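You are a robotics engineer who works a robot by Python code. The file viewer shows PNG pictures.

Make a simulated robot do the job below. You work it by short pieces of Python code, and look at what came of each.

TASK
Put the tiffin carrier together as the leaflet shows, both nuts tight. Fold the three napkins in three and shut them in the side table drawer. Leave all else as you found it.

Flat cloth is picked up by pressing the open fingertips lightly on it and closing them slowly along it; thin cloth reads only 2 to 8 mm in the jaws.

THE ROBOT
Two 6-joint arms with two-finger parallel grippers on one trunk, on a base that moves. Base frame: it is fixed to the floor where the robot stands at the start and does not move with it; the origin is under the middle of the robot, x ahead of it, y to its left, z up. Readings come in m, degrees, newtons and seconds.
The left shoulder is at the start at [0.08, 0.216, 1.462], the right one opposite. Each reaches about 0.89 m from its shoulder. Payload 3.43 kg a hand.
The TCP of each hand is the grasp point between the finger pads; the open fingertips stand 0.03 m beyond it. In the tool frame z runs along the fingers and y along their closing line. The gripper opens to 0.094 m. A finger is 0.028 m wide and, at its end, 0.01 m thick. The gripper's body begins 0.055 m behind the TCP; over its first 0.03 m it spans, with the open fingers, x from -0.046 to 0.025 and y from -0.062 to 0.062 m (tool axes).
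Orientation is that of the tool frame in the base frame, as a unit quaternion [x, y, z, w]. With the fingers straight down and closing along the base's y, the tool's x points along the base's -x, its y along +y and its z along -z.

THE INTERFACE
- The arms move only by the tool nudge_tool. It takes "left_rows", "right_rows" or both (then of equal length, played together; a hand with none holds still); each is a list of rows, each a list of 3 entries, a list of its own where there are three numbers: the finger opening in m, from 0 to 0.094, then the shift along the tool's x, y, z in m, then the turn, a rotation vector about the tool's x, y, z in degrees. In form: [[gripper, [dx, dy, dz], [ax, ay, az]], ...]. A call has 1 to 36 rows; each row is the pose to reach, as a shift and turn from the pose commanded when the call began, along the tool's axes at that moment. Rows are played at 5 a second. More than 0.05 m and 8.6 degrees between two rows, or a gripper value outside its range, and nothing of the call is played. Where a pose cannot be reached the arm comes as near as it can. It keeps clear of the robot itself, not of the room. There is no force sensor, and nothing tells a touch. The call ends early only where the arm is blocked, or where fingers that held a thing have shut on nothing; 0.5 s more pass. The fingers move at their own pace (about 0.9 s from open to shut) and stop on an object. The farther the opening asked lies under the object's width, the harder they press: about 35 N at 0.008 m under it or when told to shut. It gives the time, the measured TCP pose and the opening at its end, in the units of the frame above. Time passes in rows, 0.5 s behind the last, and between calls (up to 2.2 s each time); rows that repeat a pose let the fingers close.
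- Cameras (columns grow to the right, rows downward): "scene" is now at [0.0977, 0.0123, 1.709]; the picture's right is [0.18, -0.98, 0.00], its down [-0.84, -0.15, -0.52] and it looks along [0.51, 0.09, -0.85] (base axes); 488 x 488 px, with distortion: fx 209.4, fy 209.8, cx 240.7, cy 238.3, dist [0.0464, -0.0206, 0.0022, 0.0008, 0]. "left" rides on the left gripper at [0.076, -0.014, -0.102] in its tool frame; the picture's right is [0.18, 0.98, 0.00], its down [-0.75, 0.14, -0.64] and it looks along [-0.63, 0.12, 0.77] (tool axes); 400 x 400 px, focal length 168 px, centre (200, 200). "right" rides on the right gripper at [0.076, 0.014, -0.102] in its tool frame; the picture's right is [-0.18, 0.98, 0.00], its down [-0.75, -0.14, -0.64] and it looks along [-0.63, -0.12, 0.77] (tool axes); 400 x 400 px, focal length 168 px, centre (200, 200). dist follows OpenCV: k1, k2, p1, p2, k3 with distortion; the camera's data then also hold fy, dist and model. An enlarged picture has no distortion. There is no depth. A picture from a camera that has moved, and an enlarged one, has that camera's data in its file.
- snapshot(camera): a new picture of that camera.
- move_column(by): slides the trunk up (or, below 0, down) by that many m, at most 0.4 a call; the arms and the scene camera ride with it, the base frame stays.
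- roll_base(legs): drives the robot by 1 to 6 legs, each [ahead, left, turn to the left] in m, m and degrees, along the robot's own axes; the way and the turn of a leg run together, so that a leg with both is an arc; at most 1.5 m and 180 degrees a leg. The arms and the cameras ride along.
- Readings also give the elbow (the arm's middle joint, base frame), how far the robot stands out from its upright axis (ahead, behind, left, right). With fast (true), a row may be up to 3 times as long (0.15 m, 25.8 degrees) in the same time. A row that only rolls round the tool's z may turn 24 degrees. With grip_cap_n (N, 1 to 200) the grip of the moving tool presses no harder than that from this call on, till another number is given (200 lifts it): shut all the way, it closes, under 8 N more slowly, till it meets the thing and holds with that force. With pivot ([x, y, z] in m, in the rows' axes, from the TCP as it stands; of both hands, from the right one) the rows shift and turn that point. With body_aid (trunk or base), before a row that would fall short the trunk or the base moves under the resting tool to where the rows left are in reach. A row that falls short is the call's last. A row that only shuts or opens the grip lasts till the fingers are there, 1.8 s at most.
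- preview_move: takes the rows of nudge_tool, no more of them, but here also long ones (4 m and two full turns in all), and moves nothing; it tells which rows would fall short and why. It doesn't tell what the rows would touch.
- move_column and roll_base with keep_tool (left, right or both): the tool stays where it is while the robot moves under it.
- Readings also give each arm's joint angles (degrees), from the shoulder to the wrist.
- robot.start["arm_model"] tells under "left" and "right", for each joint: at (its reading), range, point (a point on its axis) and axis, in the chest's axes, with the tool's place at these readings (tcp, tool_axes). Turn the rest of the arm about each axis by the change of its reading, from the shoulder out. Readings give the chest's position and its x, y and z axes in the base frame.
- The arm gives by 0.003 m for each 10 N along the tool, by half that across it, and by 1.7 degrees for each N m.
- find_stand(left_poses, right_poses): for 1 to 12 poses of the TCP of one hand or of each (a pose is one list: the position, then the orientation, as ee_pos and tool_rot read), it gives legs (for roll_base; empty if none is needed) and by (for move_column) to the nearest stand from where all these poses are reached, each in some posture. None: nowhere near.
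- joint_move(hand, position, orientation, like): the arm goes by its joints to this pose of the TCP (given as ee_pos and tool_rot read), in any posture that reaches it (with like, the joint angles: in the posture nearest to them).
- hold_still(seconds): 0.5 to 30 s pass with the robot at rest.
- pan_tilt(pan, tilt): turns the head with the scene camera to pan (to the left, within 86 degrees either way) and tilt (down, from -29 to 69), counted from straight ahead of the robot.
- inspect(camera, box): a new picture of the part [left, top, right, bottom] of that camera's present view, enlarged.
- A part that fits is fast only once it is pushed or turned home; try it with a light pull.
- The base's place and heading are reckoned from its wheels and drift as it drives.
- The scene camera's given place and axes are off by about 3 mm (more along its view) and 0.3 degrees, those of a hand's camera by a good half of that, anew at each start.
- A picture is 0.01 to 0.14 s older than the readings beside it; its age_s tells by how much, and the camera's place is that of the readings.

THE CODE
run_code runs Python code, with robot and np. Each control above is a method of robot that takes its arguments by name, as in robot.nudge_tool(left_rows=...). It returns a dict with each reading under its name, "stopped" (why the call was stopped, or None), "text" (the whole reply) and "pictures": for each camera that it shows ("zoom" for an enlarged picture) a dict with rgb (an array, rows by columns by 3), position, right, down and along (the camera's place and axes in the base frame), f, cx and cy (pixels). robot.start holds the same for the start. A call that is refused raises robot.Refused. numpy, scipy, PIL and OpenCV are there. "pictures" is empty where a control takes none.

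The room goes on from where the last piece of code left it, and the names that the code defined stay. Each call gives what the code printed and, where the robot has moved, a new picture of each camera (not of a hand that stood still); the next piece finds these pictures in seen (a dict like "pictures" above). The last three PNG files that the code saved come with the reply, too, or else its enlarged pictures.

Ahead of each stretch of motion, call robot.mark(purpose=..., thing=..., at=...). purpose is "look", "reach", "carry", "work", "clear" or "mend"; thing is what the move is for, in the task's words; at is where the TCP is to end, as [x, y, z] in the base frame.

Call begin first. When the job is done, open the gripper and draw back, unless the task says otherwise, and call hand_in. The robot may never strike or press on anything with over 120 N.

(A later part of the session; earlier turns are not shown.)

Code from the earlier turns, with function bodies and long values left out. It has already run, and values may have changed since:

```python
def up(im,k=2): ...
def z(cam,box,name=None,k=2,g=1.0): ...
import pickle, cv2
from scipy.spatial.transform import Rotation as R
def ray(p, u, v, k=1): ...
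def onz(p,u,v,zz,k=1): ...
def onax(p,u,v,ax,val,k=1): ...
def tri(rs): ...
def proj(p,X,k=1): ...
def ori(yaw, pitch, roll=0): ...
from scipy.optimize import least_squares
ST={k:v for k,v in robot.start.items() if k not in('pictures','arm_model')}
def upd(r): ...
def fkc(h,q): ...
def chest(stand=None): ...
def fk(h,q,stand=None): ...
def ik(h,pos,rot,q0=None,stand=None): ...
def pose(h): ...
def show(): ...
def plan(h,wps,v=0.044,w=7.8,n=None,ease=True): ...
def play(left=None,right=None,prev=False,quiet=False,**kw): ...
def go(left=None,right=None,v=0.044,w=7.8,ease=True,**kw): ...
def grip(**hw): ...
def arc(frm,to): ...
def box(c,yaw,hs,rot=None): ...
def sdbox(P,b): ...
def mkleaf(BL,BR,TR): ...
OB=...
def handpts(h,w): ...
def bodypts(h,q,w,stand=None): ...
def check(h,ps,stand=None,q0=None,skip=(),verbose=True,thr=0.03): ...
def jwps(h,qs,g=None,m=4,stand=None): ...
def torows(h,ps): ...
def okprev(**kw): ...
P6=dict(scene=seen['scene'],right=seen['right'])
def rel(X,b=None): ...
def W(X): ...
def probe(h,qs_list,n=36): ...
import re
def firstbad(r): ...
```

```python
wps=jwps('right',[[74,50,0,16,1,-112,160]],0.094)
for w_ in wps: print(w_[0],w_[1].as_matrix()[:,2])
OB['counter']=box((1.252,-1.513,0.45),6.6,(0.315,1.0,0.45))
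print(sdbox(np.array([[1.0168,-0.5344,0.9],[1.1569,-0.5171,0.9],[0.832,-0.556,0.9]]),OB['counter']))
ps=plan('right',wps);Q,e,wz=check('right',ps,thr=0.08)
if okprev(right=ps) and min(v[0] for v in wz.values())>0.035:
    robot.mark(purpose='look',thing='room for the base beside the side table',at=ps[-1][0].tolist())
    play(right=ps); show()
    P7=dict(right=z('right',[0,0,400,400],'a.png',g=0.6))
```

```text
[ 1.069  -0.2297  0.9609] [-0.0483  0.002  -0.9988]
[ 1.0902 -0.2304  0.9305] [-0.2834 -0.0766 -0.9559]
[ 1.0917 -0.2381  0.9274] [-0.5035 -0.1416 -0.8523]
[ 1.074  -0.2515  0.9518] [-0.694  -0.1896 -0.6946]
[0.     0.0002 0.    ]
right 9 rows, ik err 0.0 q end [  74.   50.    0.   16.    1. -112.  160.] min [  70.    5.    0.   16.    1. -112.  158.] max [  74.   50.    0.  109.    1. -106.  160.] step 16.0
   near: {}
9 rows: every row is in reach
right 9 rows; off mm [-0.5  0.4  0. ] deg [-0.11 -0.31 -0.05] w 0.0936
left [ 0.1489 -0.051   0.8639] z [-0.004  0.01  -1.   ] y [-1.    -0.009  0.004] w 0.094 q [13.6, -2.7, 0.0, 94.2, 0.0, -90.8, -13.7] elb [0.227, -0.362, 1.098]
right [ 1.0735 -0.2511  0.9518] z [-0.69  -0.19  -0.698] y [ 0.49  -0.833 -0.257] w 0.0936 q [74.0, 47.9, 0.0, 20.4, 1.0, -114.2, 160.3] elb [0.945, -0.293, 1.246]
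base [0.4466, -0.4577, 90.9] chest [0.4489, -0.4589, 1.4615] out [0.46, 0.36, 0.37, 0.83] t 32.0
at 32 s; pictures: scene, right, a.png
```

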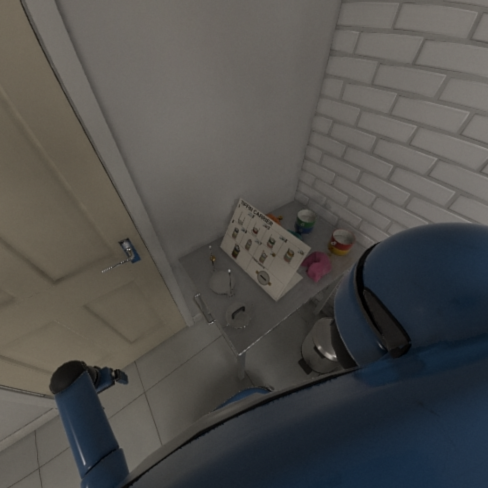

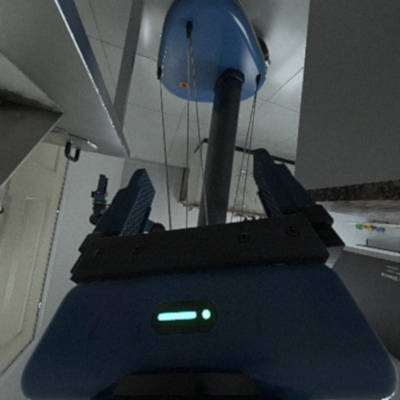

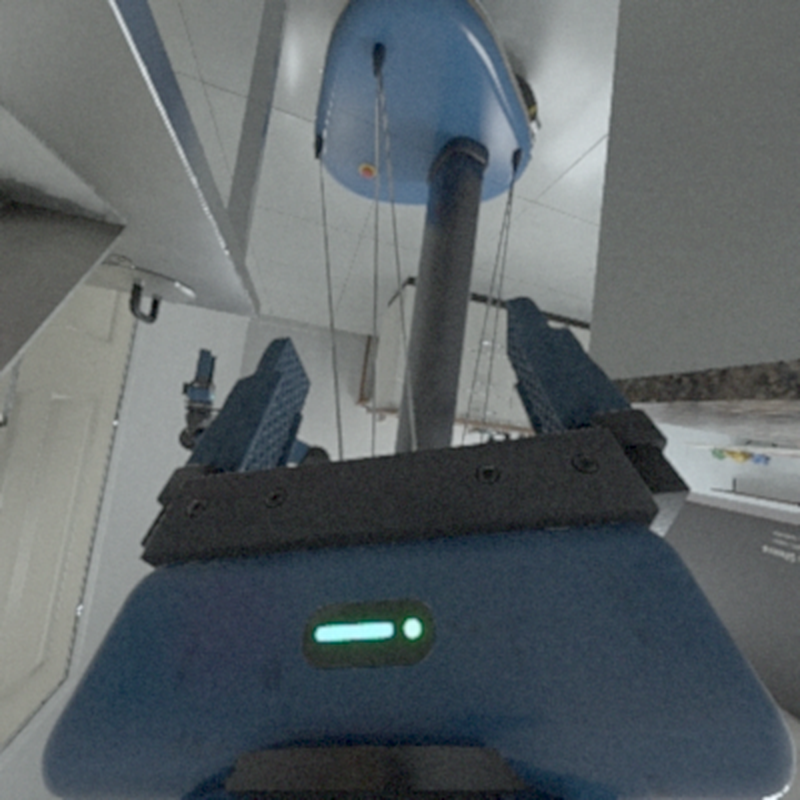

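```python
Pk=P7['right']
for zz in(0.25,0.3): print('anchors',[rel(onz(Pk,u,v,zz,2)).round(3).tolist() for u,v in[(378,50),(518,155),(320,145),(458,150)]])
print('outline',[rel(onz(Pk,u,v,0.2,2)).round(3).tolist()[:2] for u,v in[(470,0),(495,40),(515,85),(532,130),(530,165)]],'rear wheel',rel(onz(Pk,537,110,0.08,2)),rel(onz(Pk,522,75,0.08,2)))
print('counter edge',onz(Pk,618,0,0.5,2),onz(Pk,597,380,0.86,2), onax(Pk,612,100,1,-0.575,2),onax(Pk,597,380,1,-0.575,2),onax(Pk,612,380,2,0.86,2))
half=np.array([[0.255,0],[0.255,-0.15],[0.235,-0.2],[0.215,-0.26],[0.19,-0.315],[0.16,-0.33],[0.10,-0.315],[0.02,-0.285],[-0.08,-0.24],[-0.24,-0.155],[-0.33,-0.11],[-0.35,0]])
outl=np.r_[half,half[::-1]*[1,-1]]
dense=np.concatenate([np.linspace(outl[i],outl[i+1],8) for i in range(len(outl)-1)])
LEG=box((0.6225,-0.125,0.4),6.3,(0.017,0.017,0.4))
CAB=box((1.293,-1.535,0.45),6.6,(0.305,1.0,0.45))
print(sdbox(np.array([[0.885,-0.584,0.1],[1.0129,-0.5691,.1]]),CAB))
def baseclr(x,y,ps):
    P=R.from_euler('z',ps,degrees=True).apply(np.c_[dense,np.full(len(dense),0.1)])+[x,y,0]
    return sdbox(P,LEG).min(),sdbox(P,CAB).min(),np.linalg.norm(P[:,:2]-[1.02,-0.31],axis=1).min()
for ps_ in(70,75,80,85,90,95):
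    best=None
    for x in np.arange(0.5,0.76,0.005):
        for y in np.arange(-0.55,-0.33,0.005):
            c=baseclr(x,y,ps_)
            if min(c)>0.025 and y<-0.3:
                S=R.from_euler('z',ps_,degrees=True).apply([0.08,-0.216,0])+[x,y,0]
                d=np.hypot(S[0]-1.2,S[1]-0.2)
                if best is None or d<best[0]: best=(d,x,y,S[:2],np.round(c,3))
    print(ps_,best)
```

```text
anchors [[0.151, -0.15, 0.25], [-0.24, -0.091, 0.25], [0.221, 0.139, 0.25], [-0.102, -0.03, 0.25]]
anchors [[0.158, -0.192, 0.3], [-0.206, -0.137, 0.3], [0.223, 0.077, 0.3], [-0.078, -0.08, 0.3]]
outline [[0.022, -0.262], [-0.055, -0.233], [-0.144, -0.185], [-0.252, -0.12], [-0.323, -0.036]] rear wheel [-0.2983 -0.0726  0.08  ] [-0.2036 -0.1224  0.08  ]
counter edge [ 0.9687 -0.4766  0.5   ] [ 0.8488 -0.6451  0.86  ] [ 0.8917 -0.575   0.4893] [ 0.9034 -0.575   0.877 ] [ 0.8657 -0.6534  0.86  ]
[-0.0084 -0.0083]
70 (np.float64(0.5784394916033109), np.float64(0.7350000000000002), np.float64(-0.32999999999999985), array([ 0.9653, -0.3287]), array([0.066, 0.028, 0.056]))
75 (np.float64(0.5626899026425816), np.float64(0.7300000000000002), np.float64(-0.32999999999999985), array([ 0.9593, -0.3086]), array([0.059, 0.026, 0.036]))
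80 (np.float64(0.5726141318514537), np.float64(0.6750000000000002), np.float64(-0.32999999999999985), array([ 0.9016, -0.2887]), array([0.042, 0.061, 0.027]))
85 (np.float64(0.5504001671234677), np.float64(0.6900000000000002), np.float64(-0.32999999999999985), array([ 0.9122, -0.2691]), array([0.037, 0.041, 0.03 ]))
90 (np.float64(0.5348093118112284), np.float64(0.6950000000000002), np.float64(-0.32999999999999985), array([ 0.911, -0.25 ]), array([0.032, 0.026, 0.037]))
95 (np.float64(0.5323435841255075), np.float64(0.6800000000000002), np.float64(-0.32999999999999985), array([ 0.8882, -0.2315]), array([0.028, 0.026, 0.063]))
at 32 s; pictures: none, as the robot has not moved
```

```python
def baseclr(x,y,ps):
    P=R.from_euler('z',ps,degrees=True).apply(np.c_[dense,np.full(len(dense),0.1)])+[x,y,0]
    poly=(P[:,:2]*1000).astype(np.float32)
    f=lambda p:-cv2.pointPolygonTest(poly,(p[0]*1000,p[1]*1000),True)/1000
    return min(f(p) for p in[(0.6113,-0.141),(0.641,-0.138),(0.606,-0.112)]),min(f((0.878,-0.582)),sdbox(P,CAB).min()),f((1.02,-0.31))
cands=[]
for ps_ in(65,70,75,80,85,90,95):
    best=None
    for x in np.arange(0.5,0.76,0.005):
        for y in np.arange(-0.55,-0.36,0.005):
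            c=baseclr(x,y,ps_)
            if min(c)>0.025:
                S=R.from_euler('z',ps_,degrees=True).apply([0.08,-0.216,0])+[x,y,0]
                d=np.hypot(S[0]-1.2,S[1]-0.2)
                if best is None or d<best[0]: best=(round(d,3),round(x,3),round(y,3),S[:2],np.round(c,3))
    print(ps_,best); cands.append((best[1],best[2],ps_))
def clr(h,q,w,stand,skip=()):
    m=(9,None)
    for part,P in bodypts(h,q,w,stand).items():
        for n,b in OB.items():
            if n in skip or (n=='table' and part=='hand'): continue
            d=(sdbox(P[:,:3],b)-P[:,3]).min()
            if d<m[0]: m=(round(float(d),3),part+'-'+n)
    return m
for c in cands[1:]:
    for zc in(1.1,1.2,1.3):
        res=[]
        for yaw in range(60,140,10):
            for pit in(30,40,50,55):
                o=ori(yaw,pit,180); p=np.array([1.18,0.366,0.832])-o.as_matrix()[:,2]*0.016
                q,e=ik('right',p,o,[30,60,0,30,30,-50,130],c+(zc,))
                if e<1e-3 and q[3]>8: res.append((clr('right',q,0.05,c+(zc,),skip=('orange',)),yaw,pit,q.round(0).tolist()))
        print(c,zc,max(res) if res else None)
```

```text
65 (np.float64(0.76), np.float64(0.6), np.float64(-0.445), array([ 0.8296, -0.4638]), array([0.025, 0.028, 0.104]))
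70 (np.float64(0.733), np.float64(0.61), np.float64(-0.44), array([ 0.8403, -0.4387]), array([0.026, 0.034, 0.077]))
75 (np.float64(0.704), np.float64(0.625), np.float64(-0.435), array([ 0.8543, -0.4136]), array([0.025, 0.032, 0.047]))
80 (np.float64(0.679), np.float64(0.635), np.float64(-0.43), array([ 0.8616, -0.3887]), array([0.025, 0.032, 0.037]))
85 (np.float64(0.658), np.float64(0.64), np.float64(-0.425), array([ 0.8622, -0.3641]), array([0.025, 0.032, 0.04 ]))
90 (np.float64(0.642), np.float64(0.645), np.float64(-0.425), array([ 0.861, -0.345]), array([0.029, 0.027, 0.055]))
95 (np.float64(0.629), np.float64(0.64), np.float64(-0.42), array([ 0.8482, -0.3215]), array([0.025, 0.03 , 0.077]))
(np.float64(0.61), np.float64(-0.44), 70) 1.1 None
(np.float64(0.61), np.float64(-0.44), 70) 1.2 None
(np.float64(0.61), np.float64(-0.44), 70) 1.3 None
(np.float64(0.625), np.float64(-0.435), 75) 1.1 ((-0.019, 'hand-teal'), 80, 55, [11.0, 72.0, 0.0, 12.0, 24.0, -33.0, 150.0])
(np.float64(0.625), np.float64(-0.435), 75) 1.2 None
(np.float64(0.625), np.float64(-0.435), 75) 1.3 None
(np.float64(0.635), np.float64(-0.43), 80) 1.1 ((-0.018, 'hand-teal'), 90, 50, [19.0, 67.0, 0.0, 27.0, 28.0, -51.0, 142.0])
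(np.float64(0.635), np.float64(-0.43), 80) 1.2 ((-0.017, 'hand-teal'), 70, 55, [14.0, 60.0, 0.0, 19.0, 7.0, -25.0, 171.0])
(np.float64(0.635), np.float64(-0.43), 80) 1.3 None
(np.float64(0.64), np.float64(-0.425), 85) 1.1 ((-0.0, 'hand-teal'), 90, 40, [23.0, 68.0, 0.0, 30.0, 20.0, -63.0, 148.0])
(np.float64(0.64), np.float64(-0.425), 85) 1.2 ((-0.017, 'hand-teal'), 70, 55, [20.0, 49.0, 0.0, 42.0, 7.0, -36.0, 172.0])
(np.float64(0.64), np.float64(-0.425), 85) 1.3 None
(np.float64(0.645), np.float64(-0.425), 90) 1.1 ((-0.0, 'hand-teal'), 90, 40, [29.0, 61.0, 0.0, 43.0, 20.0, -69.0, 150.0])
(np.float64(0.645), np.float64(-0.425), 90) 1.2 ((-0.015, 'upper-leaf'), 80, 40, [27.0, 57.0, 0.0, 33.0, 14.0, -53.0, 158.0])
(np.float64(0.645), np.float64(-0.425), 90) 1.3 None
(np.float64(0.64), np.float64(-0.42), 95) 1.1 ((-0.0, 'hand-teal'), 90, 40, [36.0, 58.0, 0.0, 51.0, 20.0, -74.0, 149.0])
(np.float64(0.64), np.float64(-0.42), 95) 1.2 ((-0.014, 'hand-teal'), 70, 50, [32.0, 43.0, 0.0, 55.0, 7.0, -49.0, 170.0])
(np.float64(0.64), np.float64(-0.42), 95) 1.3 ((-0.027, 'upper-leaf'), 80, 55, [36.0, 51.0, 0.0, 19.0, 46.0, -23.0, 124.0])
at 32 s; pictures: none, as the robot has not moved
```

```python
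print(baseclr(0.63,-0.432,88.5))
for t in np.linspace(0,1,6): print(np.round(baseclr(0.4466+t*(0.63-0.4466),-0.4577+t*(0.0257),90.9-2.4*t),3))
pre=np.array([1.315,-0.055,1.0])
b0=ST['robot x, y, heading'];b1=(0.63,-0.432,88.5)
p1=W(rel(pre,b1))+[0,0,0.16]; o1=ori(47+2.4,35,180)
print(p1,ik('right',p1,o1,[60,40,0,70,5,-80,160]))
q1,_=ik('right',p1,o1,[60,40,0,70,5,-80,160])
wps=jwps('right',[q1],0.04)
ps=plan('right',wps);Q,e,wz=check('right',ps,thr=0.08)
if okprev(right=ps) and min(v[0] for v in wz.values())>0.035:
    robot.mark(purpose='reach',thing='red tin',at=pre.tolist())
    play(right=ps)
    r=upd(robot.roll_base(legs=[arc(b0,b1)])); print(r['stopped']); show()
```

```text
(0.03541076958002639, np.float64(0.03535789612698955), 0.06173110700254721)
[0.062 0.189 0.247]
[0.056 0.157 0.209]
[0.052 0.125 0.171]
[0.047 0.095 0.134]
[0.041 0.065 0.098]
[0.035 0.035 0.062]
[ 1.1152 -0.0523  1.16  ] (array([ 58.4409,  23.843 ,   0.    , 107.6838,   9.8826, -97.6481, 167.0406]), 4.164928773273503e-09)
right 12 rows, ik err 0.0 q end [ 58.  24.   0. 108.  10. -98. 167.] min [  58.   24.    0.   25.    1. -113.  161.] max [ 73.  47.   0. 108.  10. -98. 167.] step 9.0
   near: {}
12 rows: every row is in reach
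right 12 rows; off mm [0.5 0.1 0.8] deg [ 0.13  0.11 -0.03] w 0.0402
stopped in leg 1: the robot was blocked (the scanner: something stands in the base's way); the commanded pose is now the measured one
left [ 0.2482 -0.0313  0.8639] z [-0.004  0.01  -1.   ] y [-1.     0.011  0.004] w 0.094 q [13.6, -2.7, 0.0, 94.2, 0.0, -90.8, -13.7] elb [0.32, -0.344, 1.098]
right [ 1.2151 -0.0528  1.1598] z [ 0.379  0.428 -0.82 ] y [ 0.745 -0.667 -0.004] w 0.0402 q [58.7, 23.9, 0.0, 107.5, 10.1, -97.7, 167.1] elb [0.912, -0.275, 1.146]
base [0.5395, -0.4436, 89.7] chest [0.5398, -0.4452, 1.4616] out [0.46, 0.36, 0.36, 0.71] t 39.9
at 40 s; pictures: scene, right, left
```

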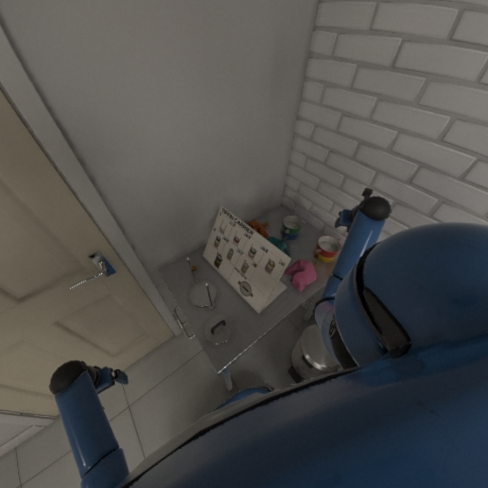

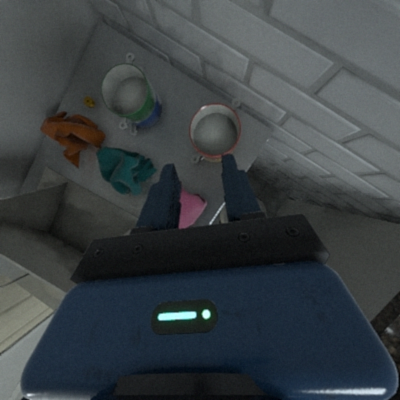

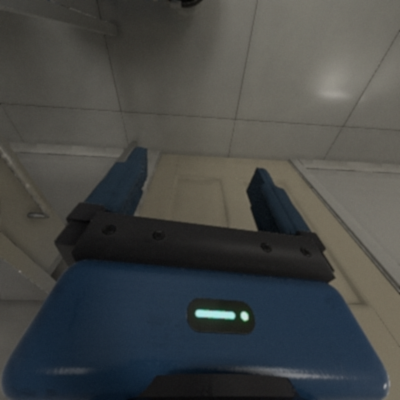

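```python
P8=dict(scene=seen['scene'],right=seen['right'])
P8['c']=z('scene',[205,340,305,440],'c.png',g=0.6)
P8['a']=z('right',[20,30,200,210],'a.png',g=0.6)
P8['b']=z('right',[150,60,280,190],'b.png',g=0.6)
print(baseclr(*ST['robot x, y, heading']))
```

```text
(0.04797179467939617, np.float64(0.10910227760058376), 0.15168632773582078)
at 40 s; pictures: c.png, a.png, b.png
```

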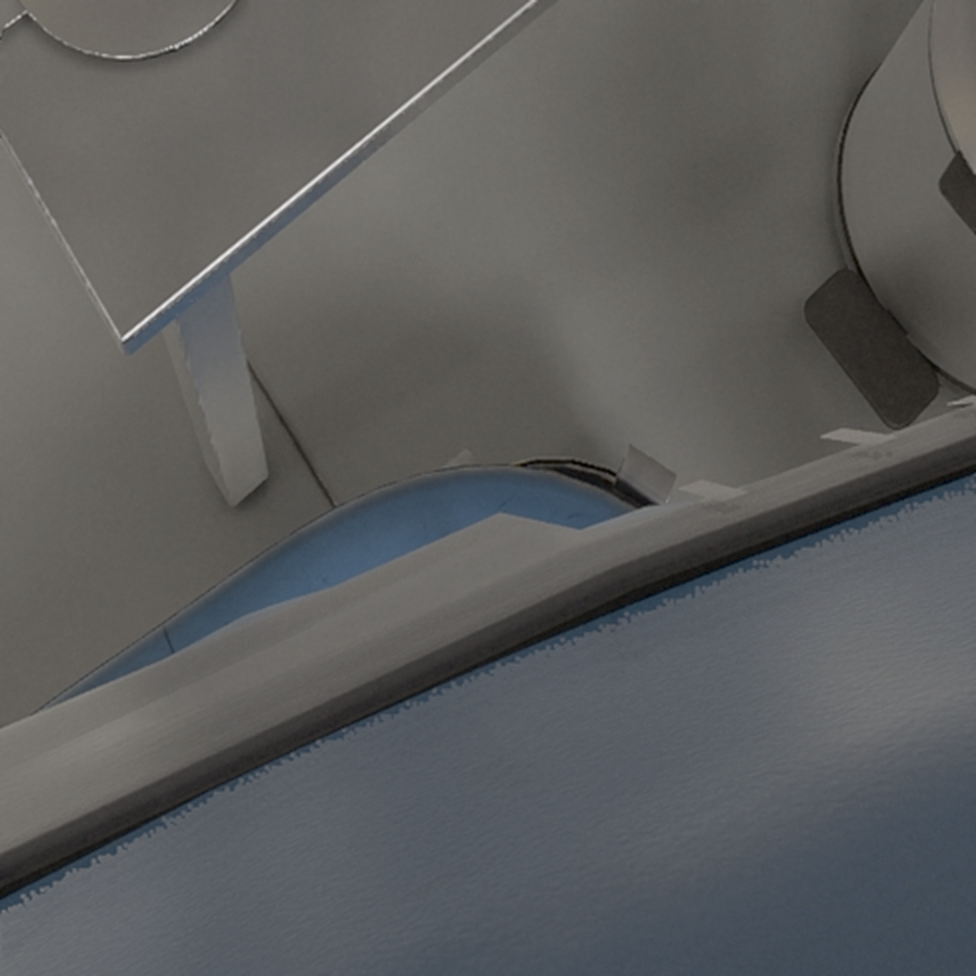

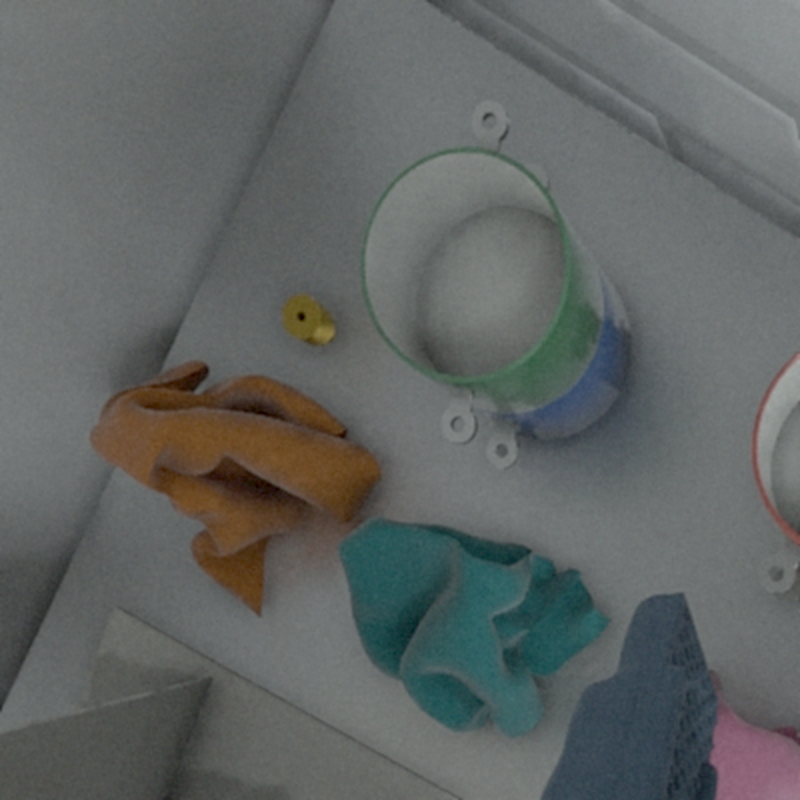

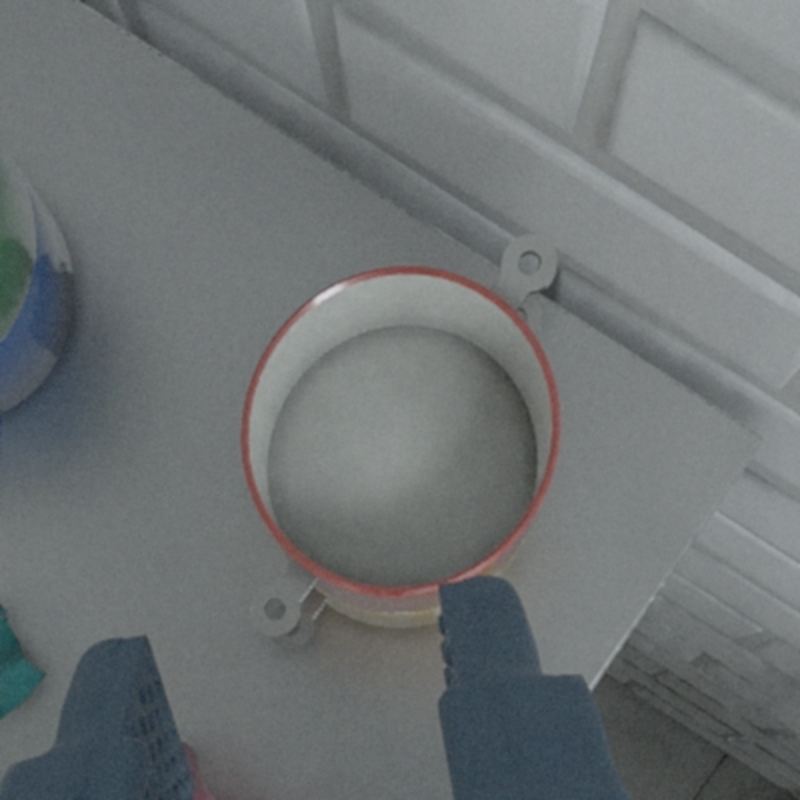

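```python
P8['s']=z('scene',[240,195,345,300],'a.png',g=0.6)
P8['f']=z('scene',[170,245,275,350],'b.png',g=0.6)
print('leg',onz(P8['c'],233,506,0,2),onz(P8['c'],268,476,0,2),'pedal',onz(P8['c'],805,312,0.02,2),onz(P8['c'],897,428,0.02,2),'corner',onz(P8['c'],123,341,0.82,2))
for ps_ in(70,75,80,85,90,95,100):
    best=None
    for x in np.arange(0.5,0.76,0.005):
        for y in np.arange(-0.55,-0.36,0.005):
            c=baseclr(x,y,ps_)
            if min(c)>0.051:
                S=R.from_euler('z',ps_,degrees=True).apply([0.08,-0.216,0])+[x,y,0]
                d=np.hypot(S[0]-1.2,S[1]-0.2)
                if best is None or d<best[0]: best=(round(d,3),round(x,3),round(y,3),S[:2],np.round(c,3))
    print(ps_,best)
```

```text
leg [ 0.6098 -0.1398  0.    ] [ 0.6385 -0.1371  0.    ] pedal [ 1.0126 -0.2489  0.02  ] [ 1.0234 -0.3352  0.02  ] corner [ 0.5843 -0.1733  0.82  ]
70 (np.float64(0.765), np.float64(0.565), np.float64(-0.45), array([ 0.7953, -0.4487]), array([0.051, 0.059, 0.117]))
75 (np.float64(0.74), np.float64(0.58), np.float64(-0.45), array([ 0.8093, -0.4286]), array([0.052, 0.057, 0.095]))
80 (np.float64(0.717), np.float64(0.595), np.float64(-0.45), array([ 0.8216, -0.4087]), array([0.052, 0.051, 0.081]))
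85 (np.float64(0.703), np.float64(0.595), np.float64(-0.45), array([ 0.8172, -0.3891]), array([0.054, 0.055, 0.083]))
90 (np.float64(0.687), np.float64(0.6), np.float64(-0.45), array([ 0.816, -0.37 ]), array([0.054, 0.053, 0.092]))
95 (np.float64(0.676), np.float64(0.6), np.float64(-0.45), array([ 0.8082, -0.3515]), array([0.052, 0.053, 0.111]))
100 (np.float64(0.679), np.float64(0.595), np.float64(-0.46), array([ 0.7938, -0.3437]), array([0.054, 0.054, 0.132]))
at 40 s; pictures: a.png, b.png
```

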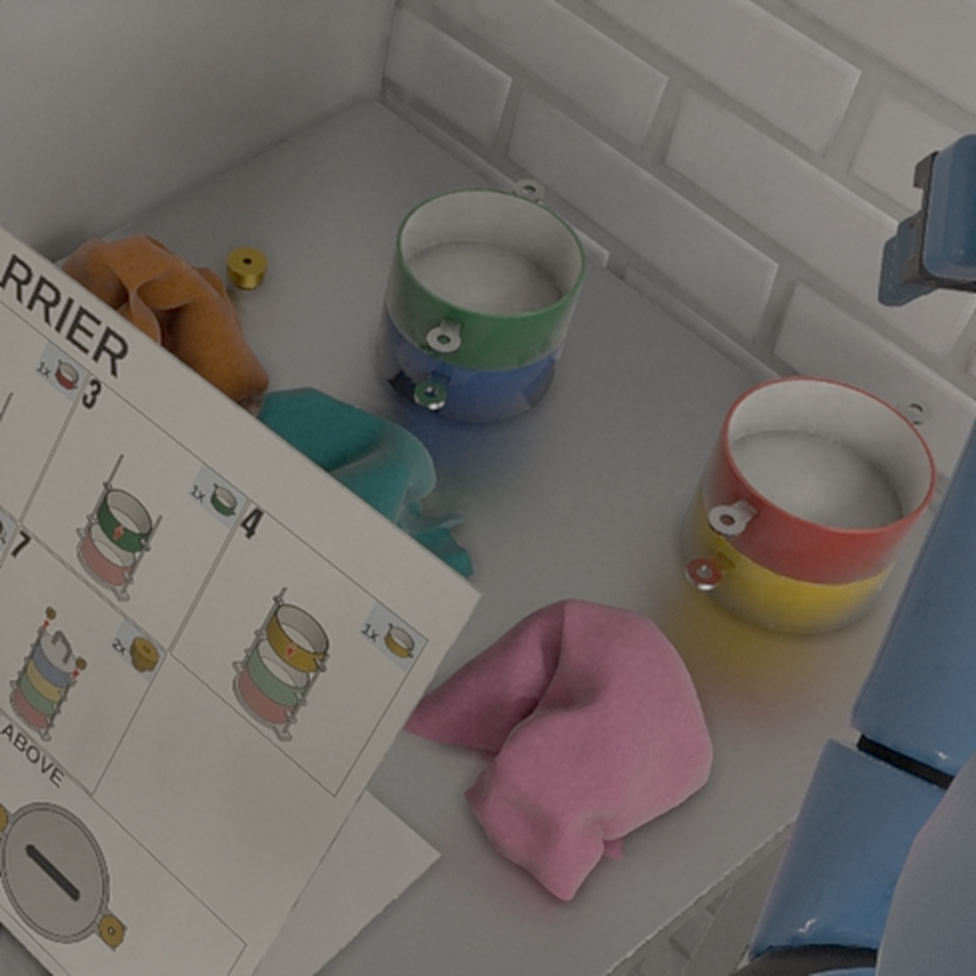

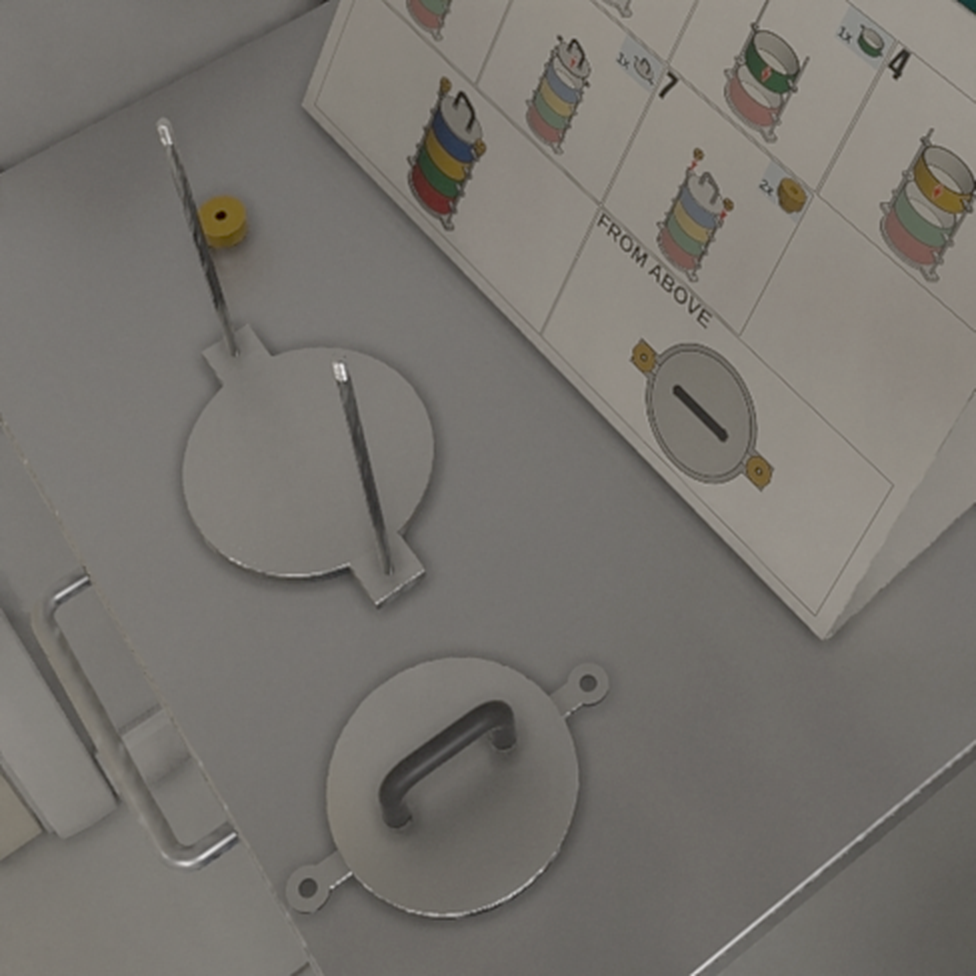

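```python
s_,a_,b_=P8['s'],P8['a'],P8['b']
T=lambda *x:tri([ray(p,u,v,2) for p,u,v in x])
gn=T((s_,443,339),(a_,458,425));gf=T((s_,528,190),(a_,489,120));bn=T((s_,430,395),(a_,501,450))
rn=T((s_,728,518),(b_,275,608));rf=T((s_,917,412),(b_,530,261))
print('green',gn,gf,np.linalg.norm(gn[0]-gf[0]),'blue near',bn)
print('red',rn,rf,np.linalg.norm(rn[0]-rf[0]))
print('nut2',T((s_,247,262),(a_,301,316)))
print('backR',onz(b_,762,437,0.82,2),'backL',onz(s_,380,99,0.82,2),onz(b_,80,0,0.82,2))
print('teal tip',T((s_,472,577),(a_,608,620)),'teal',[onz(a_,u,v,0.84,2).round(3) for u,v in[(340,548),(380,520),(525,548),(580,572),(530,730),(450,728)]])
print('orange',[onz(a_,u,v,0.84,2).round(3) for u,v in[(92,435),(200,365),(260,377),(345,430),(380,475),(260,615)]])
print('teal top',T((s_,300,392),(a_,375,530)))
print('foot',onz(a_,118,608,0.823,2),onz(s_,440,855,0.823,2),onz(a_,210,678,0.825,2))
f_=P8['f']
print('rods',onz(f_,388,572,0.826,2),onz(f_,236,354,0.826,2),'lid',onz(f_,307,888,0.826,2),onz(f_,588,683,0.826,2))
print('leaf',onz(f_,303,104,0.822,2),onz(f_,823,639,0.822,2),onz(s_,481,595,1.084,2))
```

```text
green (array([1.1936, 0.199 , 0.905 ]), [0.0017557461803888058, 0.0017557461803887925]) (array([1.3214, 0.2742, 0.9041]), [0.0014723526977537323, 0.0014723526977538273]) 0.14820631765725717 blue near (array([1.194 , 0.2001, 0.8572]), [0.0005360742885053247, 0.0005360742885053764])
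red (array([1.2392, 0.0184, 0.9077]), [0.0003358079788161667, 0.00033580797881631015]) (array([1.3855, 0.0224, 0.9061]), [0.0008384359261835202, 0.0008384359261835437]) 0.14634728605671654
nut2 (array([1.1774, 0.3626, 0.8392]), [0.0013373848269338739, 0.001337384826933961])
backR [ 1.424  -0.0808  0.82  ] backL [1.3713 0.4696 0.82  ] [1.3881 0.265  0.82  ]
teal tip (array([1.1515, 0.1008, 0.8214]), [0.0006101636336794851, 0.0006101636336796165]) teal [array([1.08 , 0.258, 0.84 ]), array([1.111, 0.247, 0.84 ]), array([1.156, 0.163, 0.84 ]), array([1.166, 0.127, 0.84 ]), array([1.069, 0.093, 0.84 ]), array([1.036, 0.134, 0.84 ])]
orange [array([1.032, 0.435, 0.84 ]), array([1.113, 0.398, 0.84 ]), array([1.132, 0.361, 0.84 ]), array([1.14 , 0.297, 0.84 ]), array([1.133, 0.263, 0.84 ]), array([1.012, 0.277, 0.84 ])]
teal top (array([1.1142, 0.2238, 0.8785]), [0.0031562423347678515, 0.0031562423347677826])
foot [0.9413 0.3747 0.823 ] [ 1.0223 -0.0307  0.823 ] [0.9471 0.2928 0.825 ]
rods [0.673  0.0641 0.826 ] [0.6556 0.2114 0.826 ] lid [ 0.5822 -0.047   0.826 ] [ 0.7295 -0.0311  0.826 ]
leaf [0.7519 0.3469 0.822 ] [ 0.8354 -0.0676  0.822 ] [ 0.9823 -0.0391  1.084 ]
at 40 s; pictures: none, as the robot has not moved
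```

```python
OB['leaf']=mkleaf((0.7519,0.3469,0.822),(0.8354,-0.0676,0.822),(0.984,-0.039,1.085))
b0=ST['robot x, y, heading'];b1=(0.602,-0.452,93)
print(baseclr(*b1))
robot.mark(purpose='reach',thing='red tin',at=[1.255,-0.02,1.02])
r=upd(robot.roll_base(legs=[arc(b0,b1)])); print(r['stopped']); show(); print(baseclr(*ST['robot x, y, heading']))
```

```text
(0.05508706097485378, np.float64(0.052140108681069455), 0.10174527019392397)
None
left [ 0.2908 -0.0588  0.8649] z [-0.007  0.01  -1.   ] y [-0.999 -0.048  0.007] w 0.094 q [13.6, -2.7, 0.0, 94.2, -0.1, -90.8, -13.7] elb [0.379, -0.367, 1.098]
right [ 1.2582 -0.0232  1.1578] z [ 0.352  0.449 -0.822] y [ 0.783 -0.622 -0.005] w 0.0402 q [58.7, 23.9, 0.0, 107.5, 10.1, -97.7, 167.1] elb [0.965, -0.263, 1.146]
base [0.6034, -0.4532, 92.9] chest [0.608, -0.4547, 1.4615] out [0.46, 0.36, 0.37, 0.72] t 41.6
(0.05640049746576393, np.float64(0.05056417230492178), 0.09975633756306466)
at 42 s; pictures: scene, right, left
```

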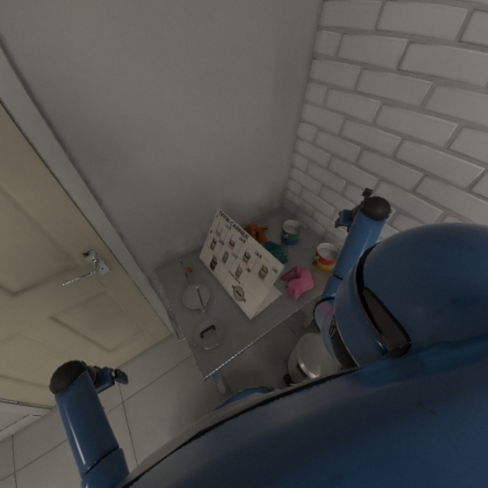

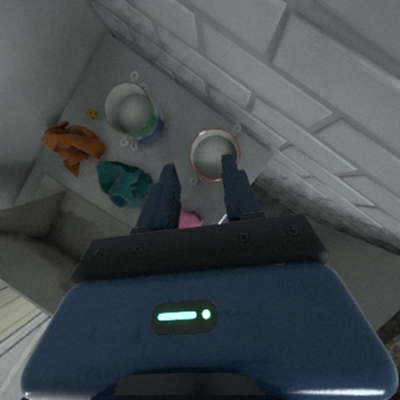

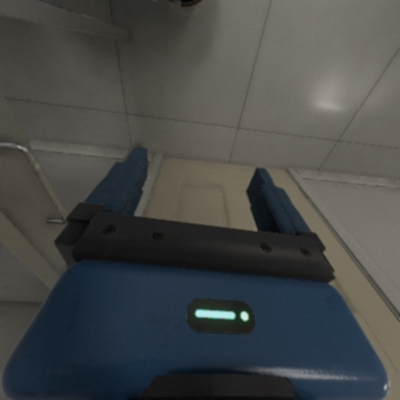

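```python
TH=0.0468; RT=0.056; EAR=0.074
def tinpts():
    a=np.linspace(0,2*np.pi,16,endpoint=False)
    P=[np.c_[RT*np.cos(a),RT*np.sin(a),np.full(16,zz)] for zz in(0,-TH)]
    return np.r_[np.concatenate(P),[[0,0,-TH],[0.083,0,-0.008],[-0.083,0,-0.008]]]
def Rz(a): return R.from_euler('z',a,degrees=True)
def grasp(al,lean,dz=-0.004,rad=0.052):
    return Rz(al-90).apply([rad,0,0])+[0,0,dz], ori(al,lean,180)
def tcp_of(c,yaw,G,tilt=None):
    Rt=Rz(yaw) if tilt is None else tilt*Rz(yaw)
    return np.array(c)+Rt.apply(G[0]),Rt*G[1]
def simcycle(c,yaw,al,lean,zc,zend,mid):
    st=(0.608,-0.4547,92.9,zc); G=grasp(al,lean); c=np.array(c)
    Fc=np.array([0.6643,0.1378,0]); fy=96.7
    way=[(c,yaw),(c+[0,0,0.05],yaw)]+[(np.array(m[:3]),yaw+(fy-yaw)*m[3]) for m in mid]+[(Fc+[0,0,1.10],fy),(Fc+[0,0,zend],fy)]
    q=np.array([50,50,0,50,10,-70,165.]);worst={};em=0;Q=[]
    for i in range(len(way)-1):
        for t in np.linspace(0,1,5):
            cc=way[i][0]*(1-t)+way[i+1][0]*t; yy=way[i][1]*(1-t)+way[i+1][1]*t
            p,r=tcp_of(cc,yy,G); q,e=ik('right',p,r,q,st); em=max(em,e);Q.append(q)
            bp=bodypts('right',q,0.012,st); TP=Rz(yy).apply(tinpts())+cc; bp['tin']=np.c_[TP,np.zeros(len(TP))]
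            for part,P in bp.items():
                for n,b in OB.items():
                    if part=='tin' and n in('table','rodL','rodR'):continue
                    d=(sdbox(P[:,:3],b)-P[:,3]).min()
                    if d<worst.get((part,n),(9,))[0]: worst[(part,n)]=(round(float(d),3),i)
    Q=np.array(Q)
    print('zc',zc,'lean',lean,'err',round(em,4),'min',Q.min(0).round(0),'max',Q.max(0).round(0),{k:v for k,v in worst.items() if v[0]<0.035})
OB['rodR']=box((0.673,0.0641,0.925),0,(0.003,0.003,0.108));OB['rodL']=box((0.6556,0.2114,0.925),0,(0.003,0.003,0.108))
OB['teal']=box((1.105,0.175,0.85),0,(0.06,0.08,0.032));OB['orange']=box((1.08,0.345,0.85),0,(0.06,0.085,0.032))
mid=[(1.22,0.22,1.26,0.3),(1.0,0.33,1.30,0.6),(0.78,0.28,1.25,0.9)]
for zc in(1.27,1.31):
    for lean in(30,40):
        simcycle((1.3124,0.0204,0.914),1.6,41,lean,zc,0.873,mid)
    for lean in(40,45,50):
        simcycle((1.2575,0.2366,0.867),30.5,28,lean,zc,1.013,mid)
```

```text
zc 1.27 lean 30 err 0.0263 min [  -2.   22.    0.   21.    6. -115.  142.] max [ 61.  98.   0. 107.  25. -86. 171.] {('hand', 'table'): (0.016, 5), ('hand', 'wallB'): (0.029, 0), ('hand', 'rodL'): (0.015, 5), ('tin', 'wallB'): (0.023, 0)}
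zc 1.27 lean 40 err 0.0 min [   0.   18.    0.   47.    8. -114.  139.] max [ 62.  84.   0. 110.  31. -76. 170.] {('hand', 'table'): (0.017, 5), ('hand', 'leaf'): (0.029, 5), ('hand', 'rodL'): (0.022, 5), ('tin', 'wallB'): (0.023, 0)}
zc 1.27 lean 40 err 0.0 min [  -2.   24.    0.   37.    8. -115.  157.] max [ 47.  84.   0. 116.  23. -49. 168.] {('hand', 'table'): (0.011, 0), ('hand', 'rodR'): (0.033, 5), ('hand', 'rodL'): (0.031, 5), ('tin', 'teal'): (0.021, 0)}
zc 1.27 lean 45 err 0.0 min [  -1.   22.    0.   42.    9. -110.  158.] max [ 47.  80.   0. 118.  26. -45. 167.] {('hand', 'table'): (0.012, 0), ('hand', 'rodR'): (0.033, 5), ('hand', 'rodL'): (0.03, 5), ('tin', 'teal'): (0.021, 0)}
zc 1.27 lean 50 err 0.0 min [  -0.   19.    0.   46.   11. -105.  158.] max [ 48.  76.   0. 120.  28. -41. 166.] {('hand', 'table'): (0.013, 0), ('hand', 'rodR'): (0.033, 5), ('hand', 'rodL'): (0.029, 5), ('tin', 'teal'): (0.021, 0)}
zc 1.31 lean 30 err 0.0117 min [  -2.   20.    0.   35.    6. -115.  140.] max [ 61.  88.   0. 105.  24. -80. 170.] {('hand', 'table'): (0.016, 5), ('hand', 'wallB'): (0.029, 0), ('hand', 'rodL'): (0.015, 5), ('tin', 'wallB'): (0.023, 0)}
zc 1.31 lean 40 err 0.0 min [   0.   16.    0.   53.    8. -111.  136.] max [ 62.  78.   0. 109.  30. -70. 169.] {('hand', 'table'): (0.017, 5), ('hand', 'leaf'): (0.029, 5), ('hand', 'rodL'): (0.022, 5), ('tin', 'wallB'): (0.023, 0)}
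zc 1.31 lean 40 err 0.0001 min [  -2.   21.    0.   12.    9. -110.  157.] max [ 47.  78.   0. 115.  23. -33. 167.] {('hand', 'table'): (0.011, 0), ('hand', 'rodR'): (0.033, 5), ('hand', 'rodL'): (0.031, 5), ('tin', 'teal'): (0.021, 0)}
zc 1.31 lean 45 err 0.0 min [  -1.   18.    0.   28.   10. -106.  157.] max [ 47.  74.   0. 117.  25. -35. 166.] {('hand', 'table'): (0.012, 0), ('hand', 'rodR'): (0.033, 5), ('hand', 'rodL'): (0.03, 5), ('tin', 'teal'): (0.021, 0)}
zc 1.31 lean 50 err 0.0 min [  -0.   15.    0.   33.   12. -101.  156.] max [ 48.  71.   0. 119.  28. -31. 164.] {('hand', 'table'): (0.013, 0), ('hand', 'rodR'): (0.033, 5), ('hand', 'rodL'): (0.029, 5), ('tin', 'teal'): (0.021, 0)}
at 42 s; pictures: none, as the robot has not moved
```

```python
robot.mark(purpose='reach',thing='red tin',at=[1.258,-0.023,0.988])
r=upd(robot.move_column(by=-0.17)); print(r['stopped']); show()
P9={}
P9['h']=z('right',[90,0,330,240],'a.png',g=0.7)
P9['s']=z('scene',[270,170,370,270],'b.png',g=0.6)
P9['f']=z('scene',[160,215,260,315],'c.png',g=0.6)
```

```text
None
left [ 0.2878 -0.0588  0.6948] z [-0.004  0.01  -1.   ] y [-0.999 -0.048  0.004] w 0.094 q [13.6, -2.7, 0.0, 94.4, 0.0, -91.0, -13.7] elb [0.379, -0.367, 0.928]
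right [ 1.2545 -0.0229  0.9903] z [ 0.354  0.452 -0.819] y [ 0.783 -0.622 -0.005] w 0.0402 q [58.7, 24.0, 0.0, 107.6, 10.2, -97.8, 167.1] elb [0.965, -0.263, 0.975]
base [0.6035, -0.4563, 92.8] chest [0.6036, -0.4549, 1.2912] out [0.46, 0.36, 0.37, 0.71] t 44.2
at 44 s; pictures: scene, right, left, a.png, b.png, c.png
```

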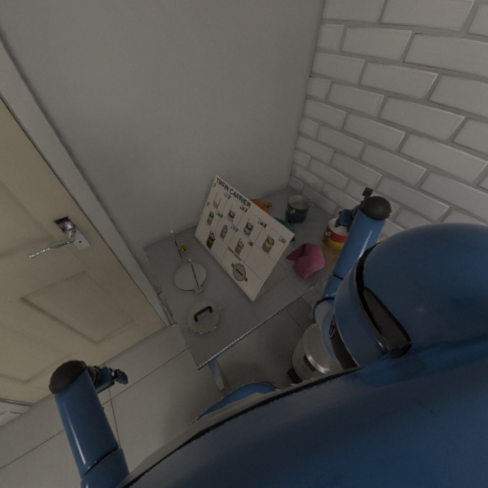

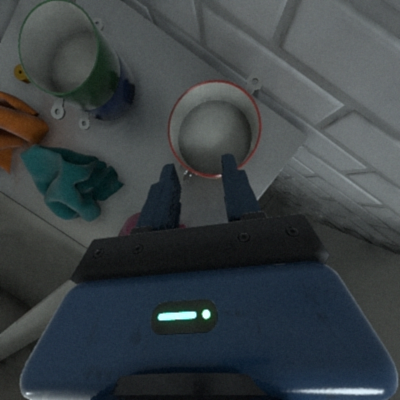

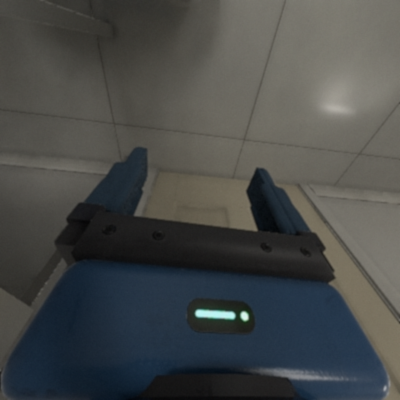

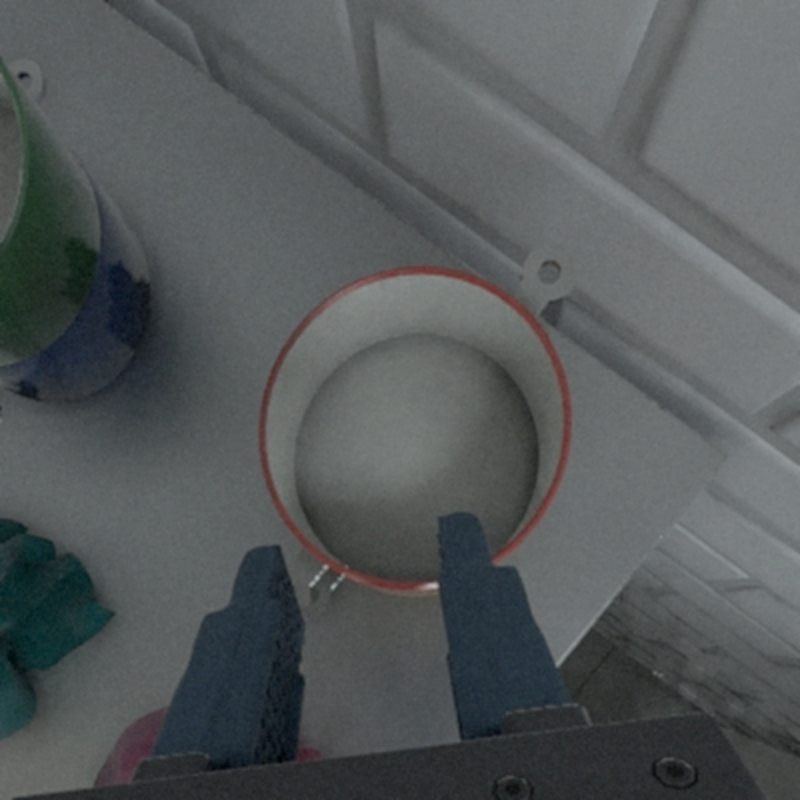

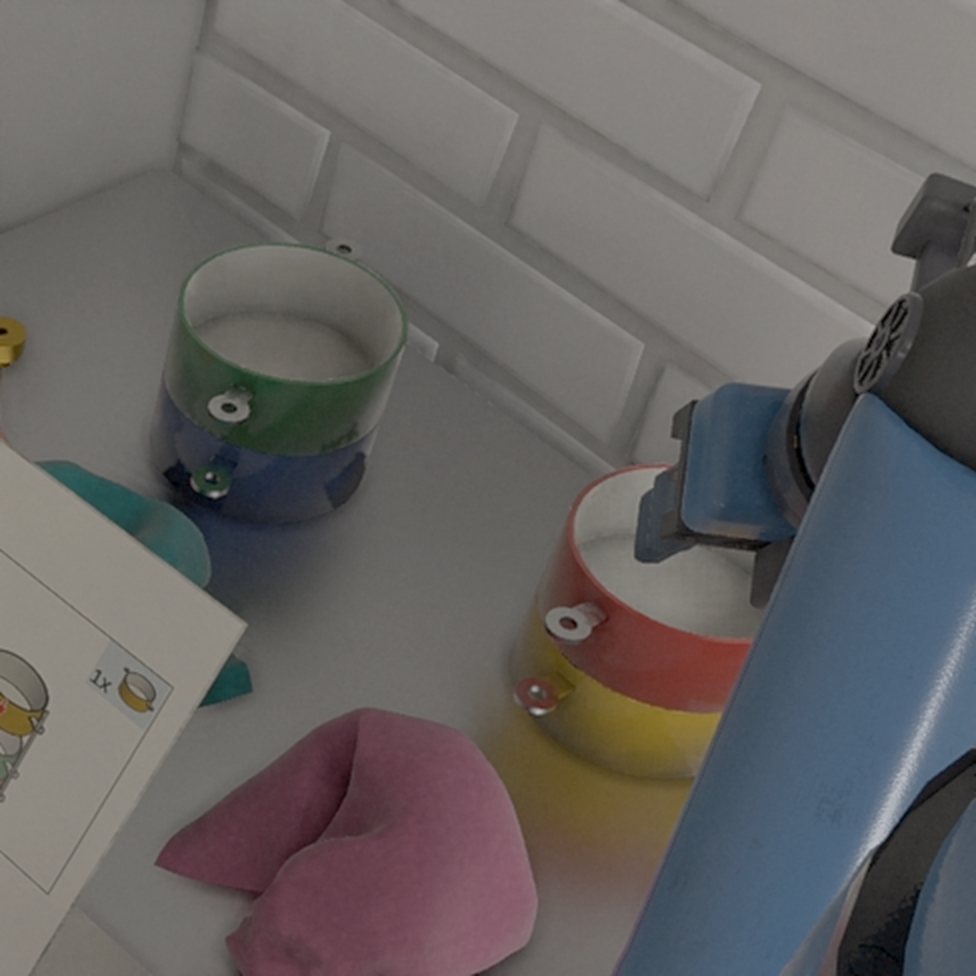

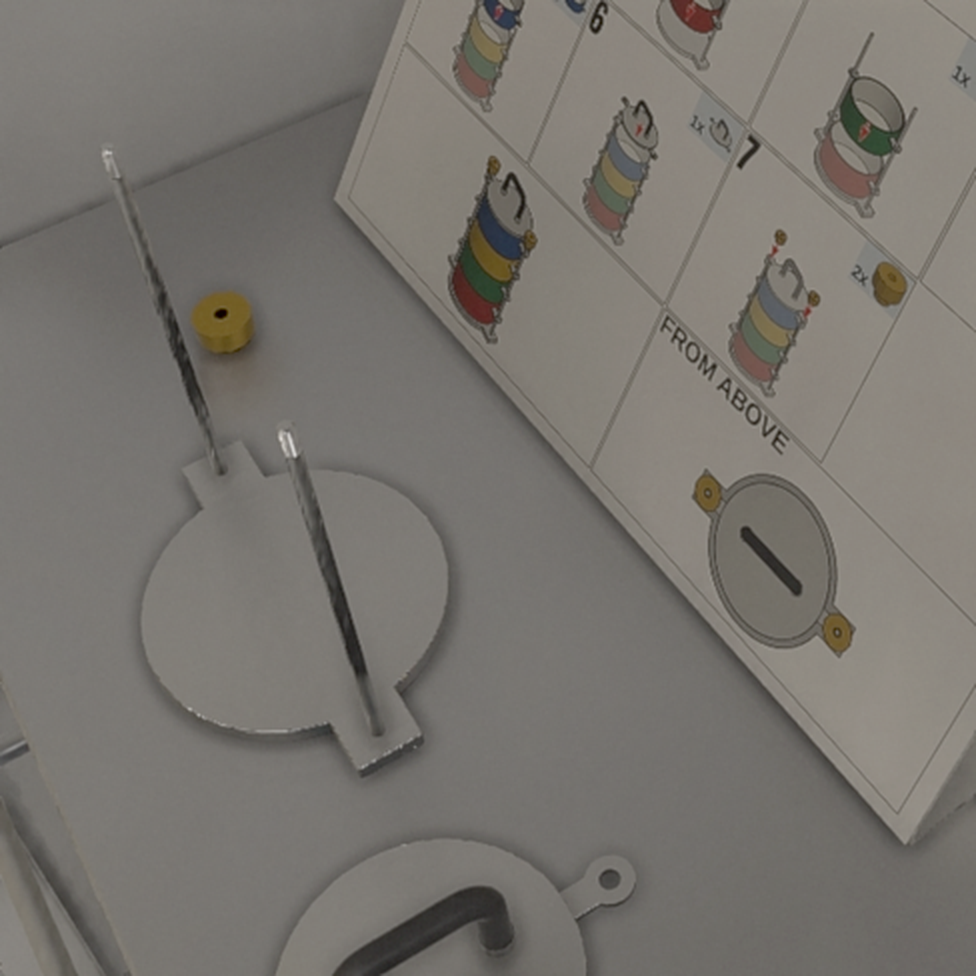

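```python
from scipy.ndimage import map_coordinates, gaussian_filter
from PIL import ImageDraw
def chroma(im,col):
    im=gaussian_filter(im.astype(float),(0.6,0.6,0)); r,g,b=im[...,0],im[...,1],im[...,2]; s=im.sum(2)+30
    return {'red':(r-(g+b)/2),'green':(g-(r+b)/2),'yellow':((r+g)/2-b),'blue':(b-(r+g)/2)}[col]/s*3
def rimedges(p,c,Rt,rad,col,span=0.004,n=120,minc=0.12):
    C=chroma(p['rgb'],col); out=[]
    for a in np.linspace(0,2*np.pi,n,endpoint=False):
        rr=rad+np.linspace(-span,span,81)
        X=np.array(c)+Rt.apply(np.c_[rr*np.cos(a),rr*np.sin(a),0*rr]); uv=proj(p,X)
        if uv.min()<1 or uv.max()>C.shape[0]-2: continue
        v=map_coordinates(C,[uv[:,1],uv[:,0]],order=1)
        base=np.median(v[:8]); i=np.argmax(v)
        if v[i]-base<minc or i<10 or abs(base)>0.11: continue
        # first strong rise
        j=np.argmax(v>base+0.6*(v[i]-base))
        k=j
        while k<80 and v[k+1]>=v[k]:k+=1
        th=(base+v[k])/2; m=j
        while m>0 and v[m]>th:m-=1
        t=(th-v[m])/(v[m+1]-v[m]+1e-9); out.append(uv[m]+t*(uv[m+1]-uv[m]))
    return np.array(out)
def circres(p,uv,c,nrm,rad):
    res=[]
    for u,v in uv:
        o,d=ray(p,u,v); X=o+d*((c-o)@nrm)/(d@nrm); res.append(np.linalg.norm(X-c)-rad)
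    return np.array(res)
def fitrim(pics,c,col,rad=None,zfix=None,tilt=False,Rt=None,spans=(0.009,0.004,0.003)):
    x=np.r_[c,0.053 if rad is None else rad,0,0]; Rt0=R.identity() if Rt is None else Rt
    free=[0,1]+([] if zfix is not None else [2])+([3] if rad is None else [])+([4,5] if tilt else [])
    if zfix is not None:x[2]=zfix
    rot=lambda x:R.from_rotvec([x[4],x[5],0])*Rt0
    for span in spans:
        E=[rimedges(p,x[:3],rot(x),x[3],col,span) for p in pics]
        def res(y):
            xx=x.copy();xx[free]=y; nrm=rot(xx).apply([0,0,1])
            return np.concatenate([circres(p,e,xx[:3],nrm,xx[3]) for p,e in zip(pics,E) if len(e)])
        s=least_squares(res,x[free],loss='cauchy',f_scale=0.0002,x_scale=0.01); x[free]=s.x
    print(col,'n',[len(e) for e in E],'c',x[:3],'r',round(x[3],5),'tilt',np.degrees(x[4:]).round(2),'med mm',round(np.median(np.abs(s.fun))*1000,3))
    return x,E
def draw(p,name,pts3=(),pts2=(),k=2,g=0.7,lines=()):
    im=up(np.clip(255*(p['rgb']/255.)**g,0,255).astype(np.uint8),k); d=ImageDraw.Draw(im)
    for X in pts3:
        u,v=proj(p,X,k)[0]; d.line([u-7,v,u+7,v],fill=(0,255,255));d.line([u,v-7,u,v+7],fill=(0,255,255))
    for u,v in pts2:
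        u=(u+.5)*k-.5;v=(v+.5)*k-.5; d.ellipse([u-1,v-1,u+1,v+1],fill=(0,255,0))
    for L in lines:
        d.line([tuple(x) for x in proj(p,L,k)],fill=(255,0,255))
    im.save(name)
x,E=fitrim([P9['h'],P9['s']],(1.3124,0.0204,0.914),'red')
for zz in(0.912,0.914,0.916): fitrim([P9['h']],(1.3124,0.0204,0.914),'red',zfix=zz)
fitrim([P8['b'],P8['s']],(1.3124,0.0204,0.914),'red')
fitrim([P9['h'],P8['b']],(1.3124,0.0204,0.914),'red')
draw(P9['h'],'a.png',pts2=E[0])
print('far ear',onz(P9['h'],550,271,0.906,2), 'near',onz(P9['s'],569,623,0.906,2))
g_=robot.snapshot(camera='right')['pictures']['right']
print('green near ear',T((P9['s'],229,408))[0] if False else tri([ray(P9['s'],229,408,2),ray(g_,58,112)]),'blue',tri([ray(P9['s'],212,479,2),ray(g_,84,124)]))
print('rods',onz(P9['f'],377,735,0.826,2),onz(P9['f'],221,472,0.826,2))
```

```text
red n [111, 41] c [1.3111 0.0202 0.9141] r 0.05167 tilt [0. 0.] med mm 0.104
red n [111] c [1.3115 0.0207 0.912 ] r 0.05219 tilt [0. 0.] med mm 0.072
red n [111] c [1.3111 0.0202 0.914 ] r 0.05168 tilt [0. 0.] med mm 0.071
red n [111] c [1.3107 0.0197 0.916 ] r 0.05117 tilt [0. 0.] med mm 0.07
red n [116, 78] c [1.3115 0.0205 0.9168] r 0.05193 tilt [0. 0.] med mm 0.138
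red n [112, 116] c [1.3123 0.0213 0.9128] r 0.05248 tilt [0. 0.] med mm 0.216
far ear [1.3831 0.0223 0.906 ] near [1.2393 0.0181 0.906 ]
green near ear (array([1.1938, 0.1981, 0.9035]), [0.0025546935474091434, 0.0025546935474091157]) blue (array([1.1933, 0.1975, 0.8589]), [0.0021270433708945598, 0.002127043370894504])
rods [0.6724 0.0632 0.826 ] [0.6546 0.2121 0.826 ]
at 44 s; pictures: a.png
```

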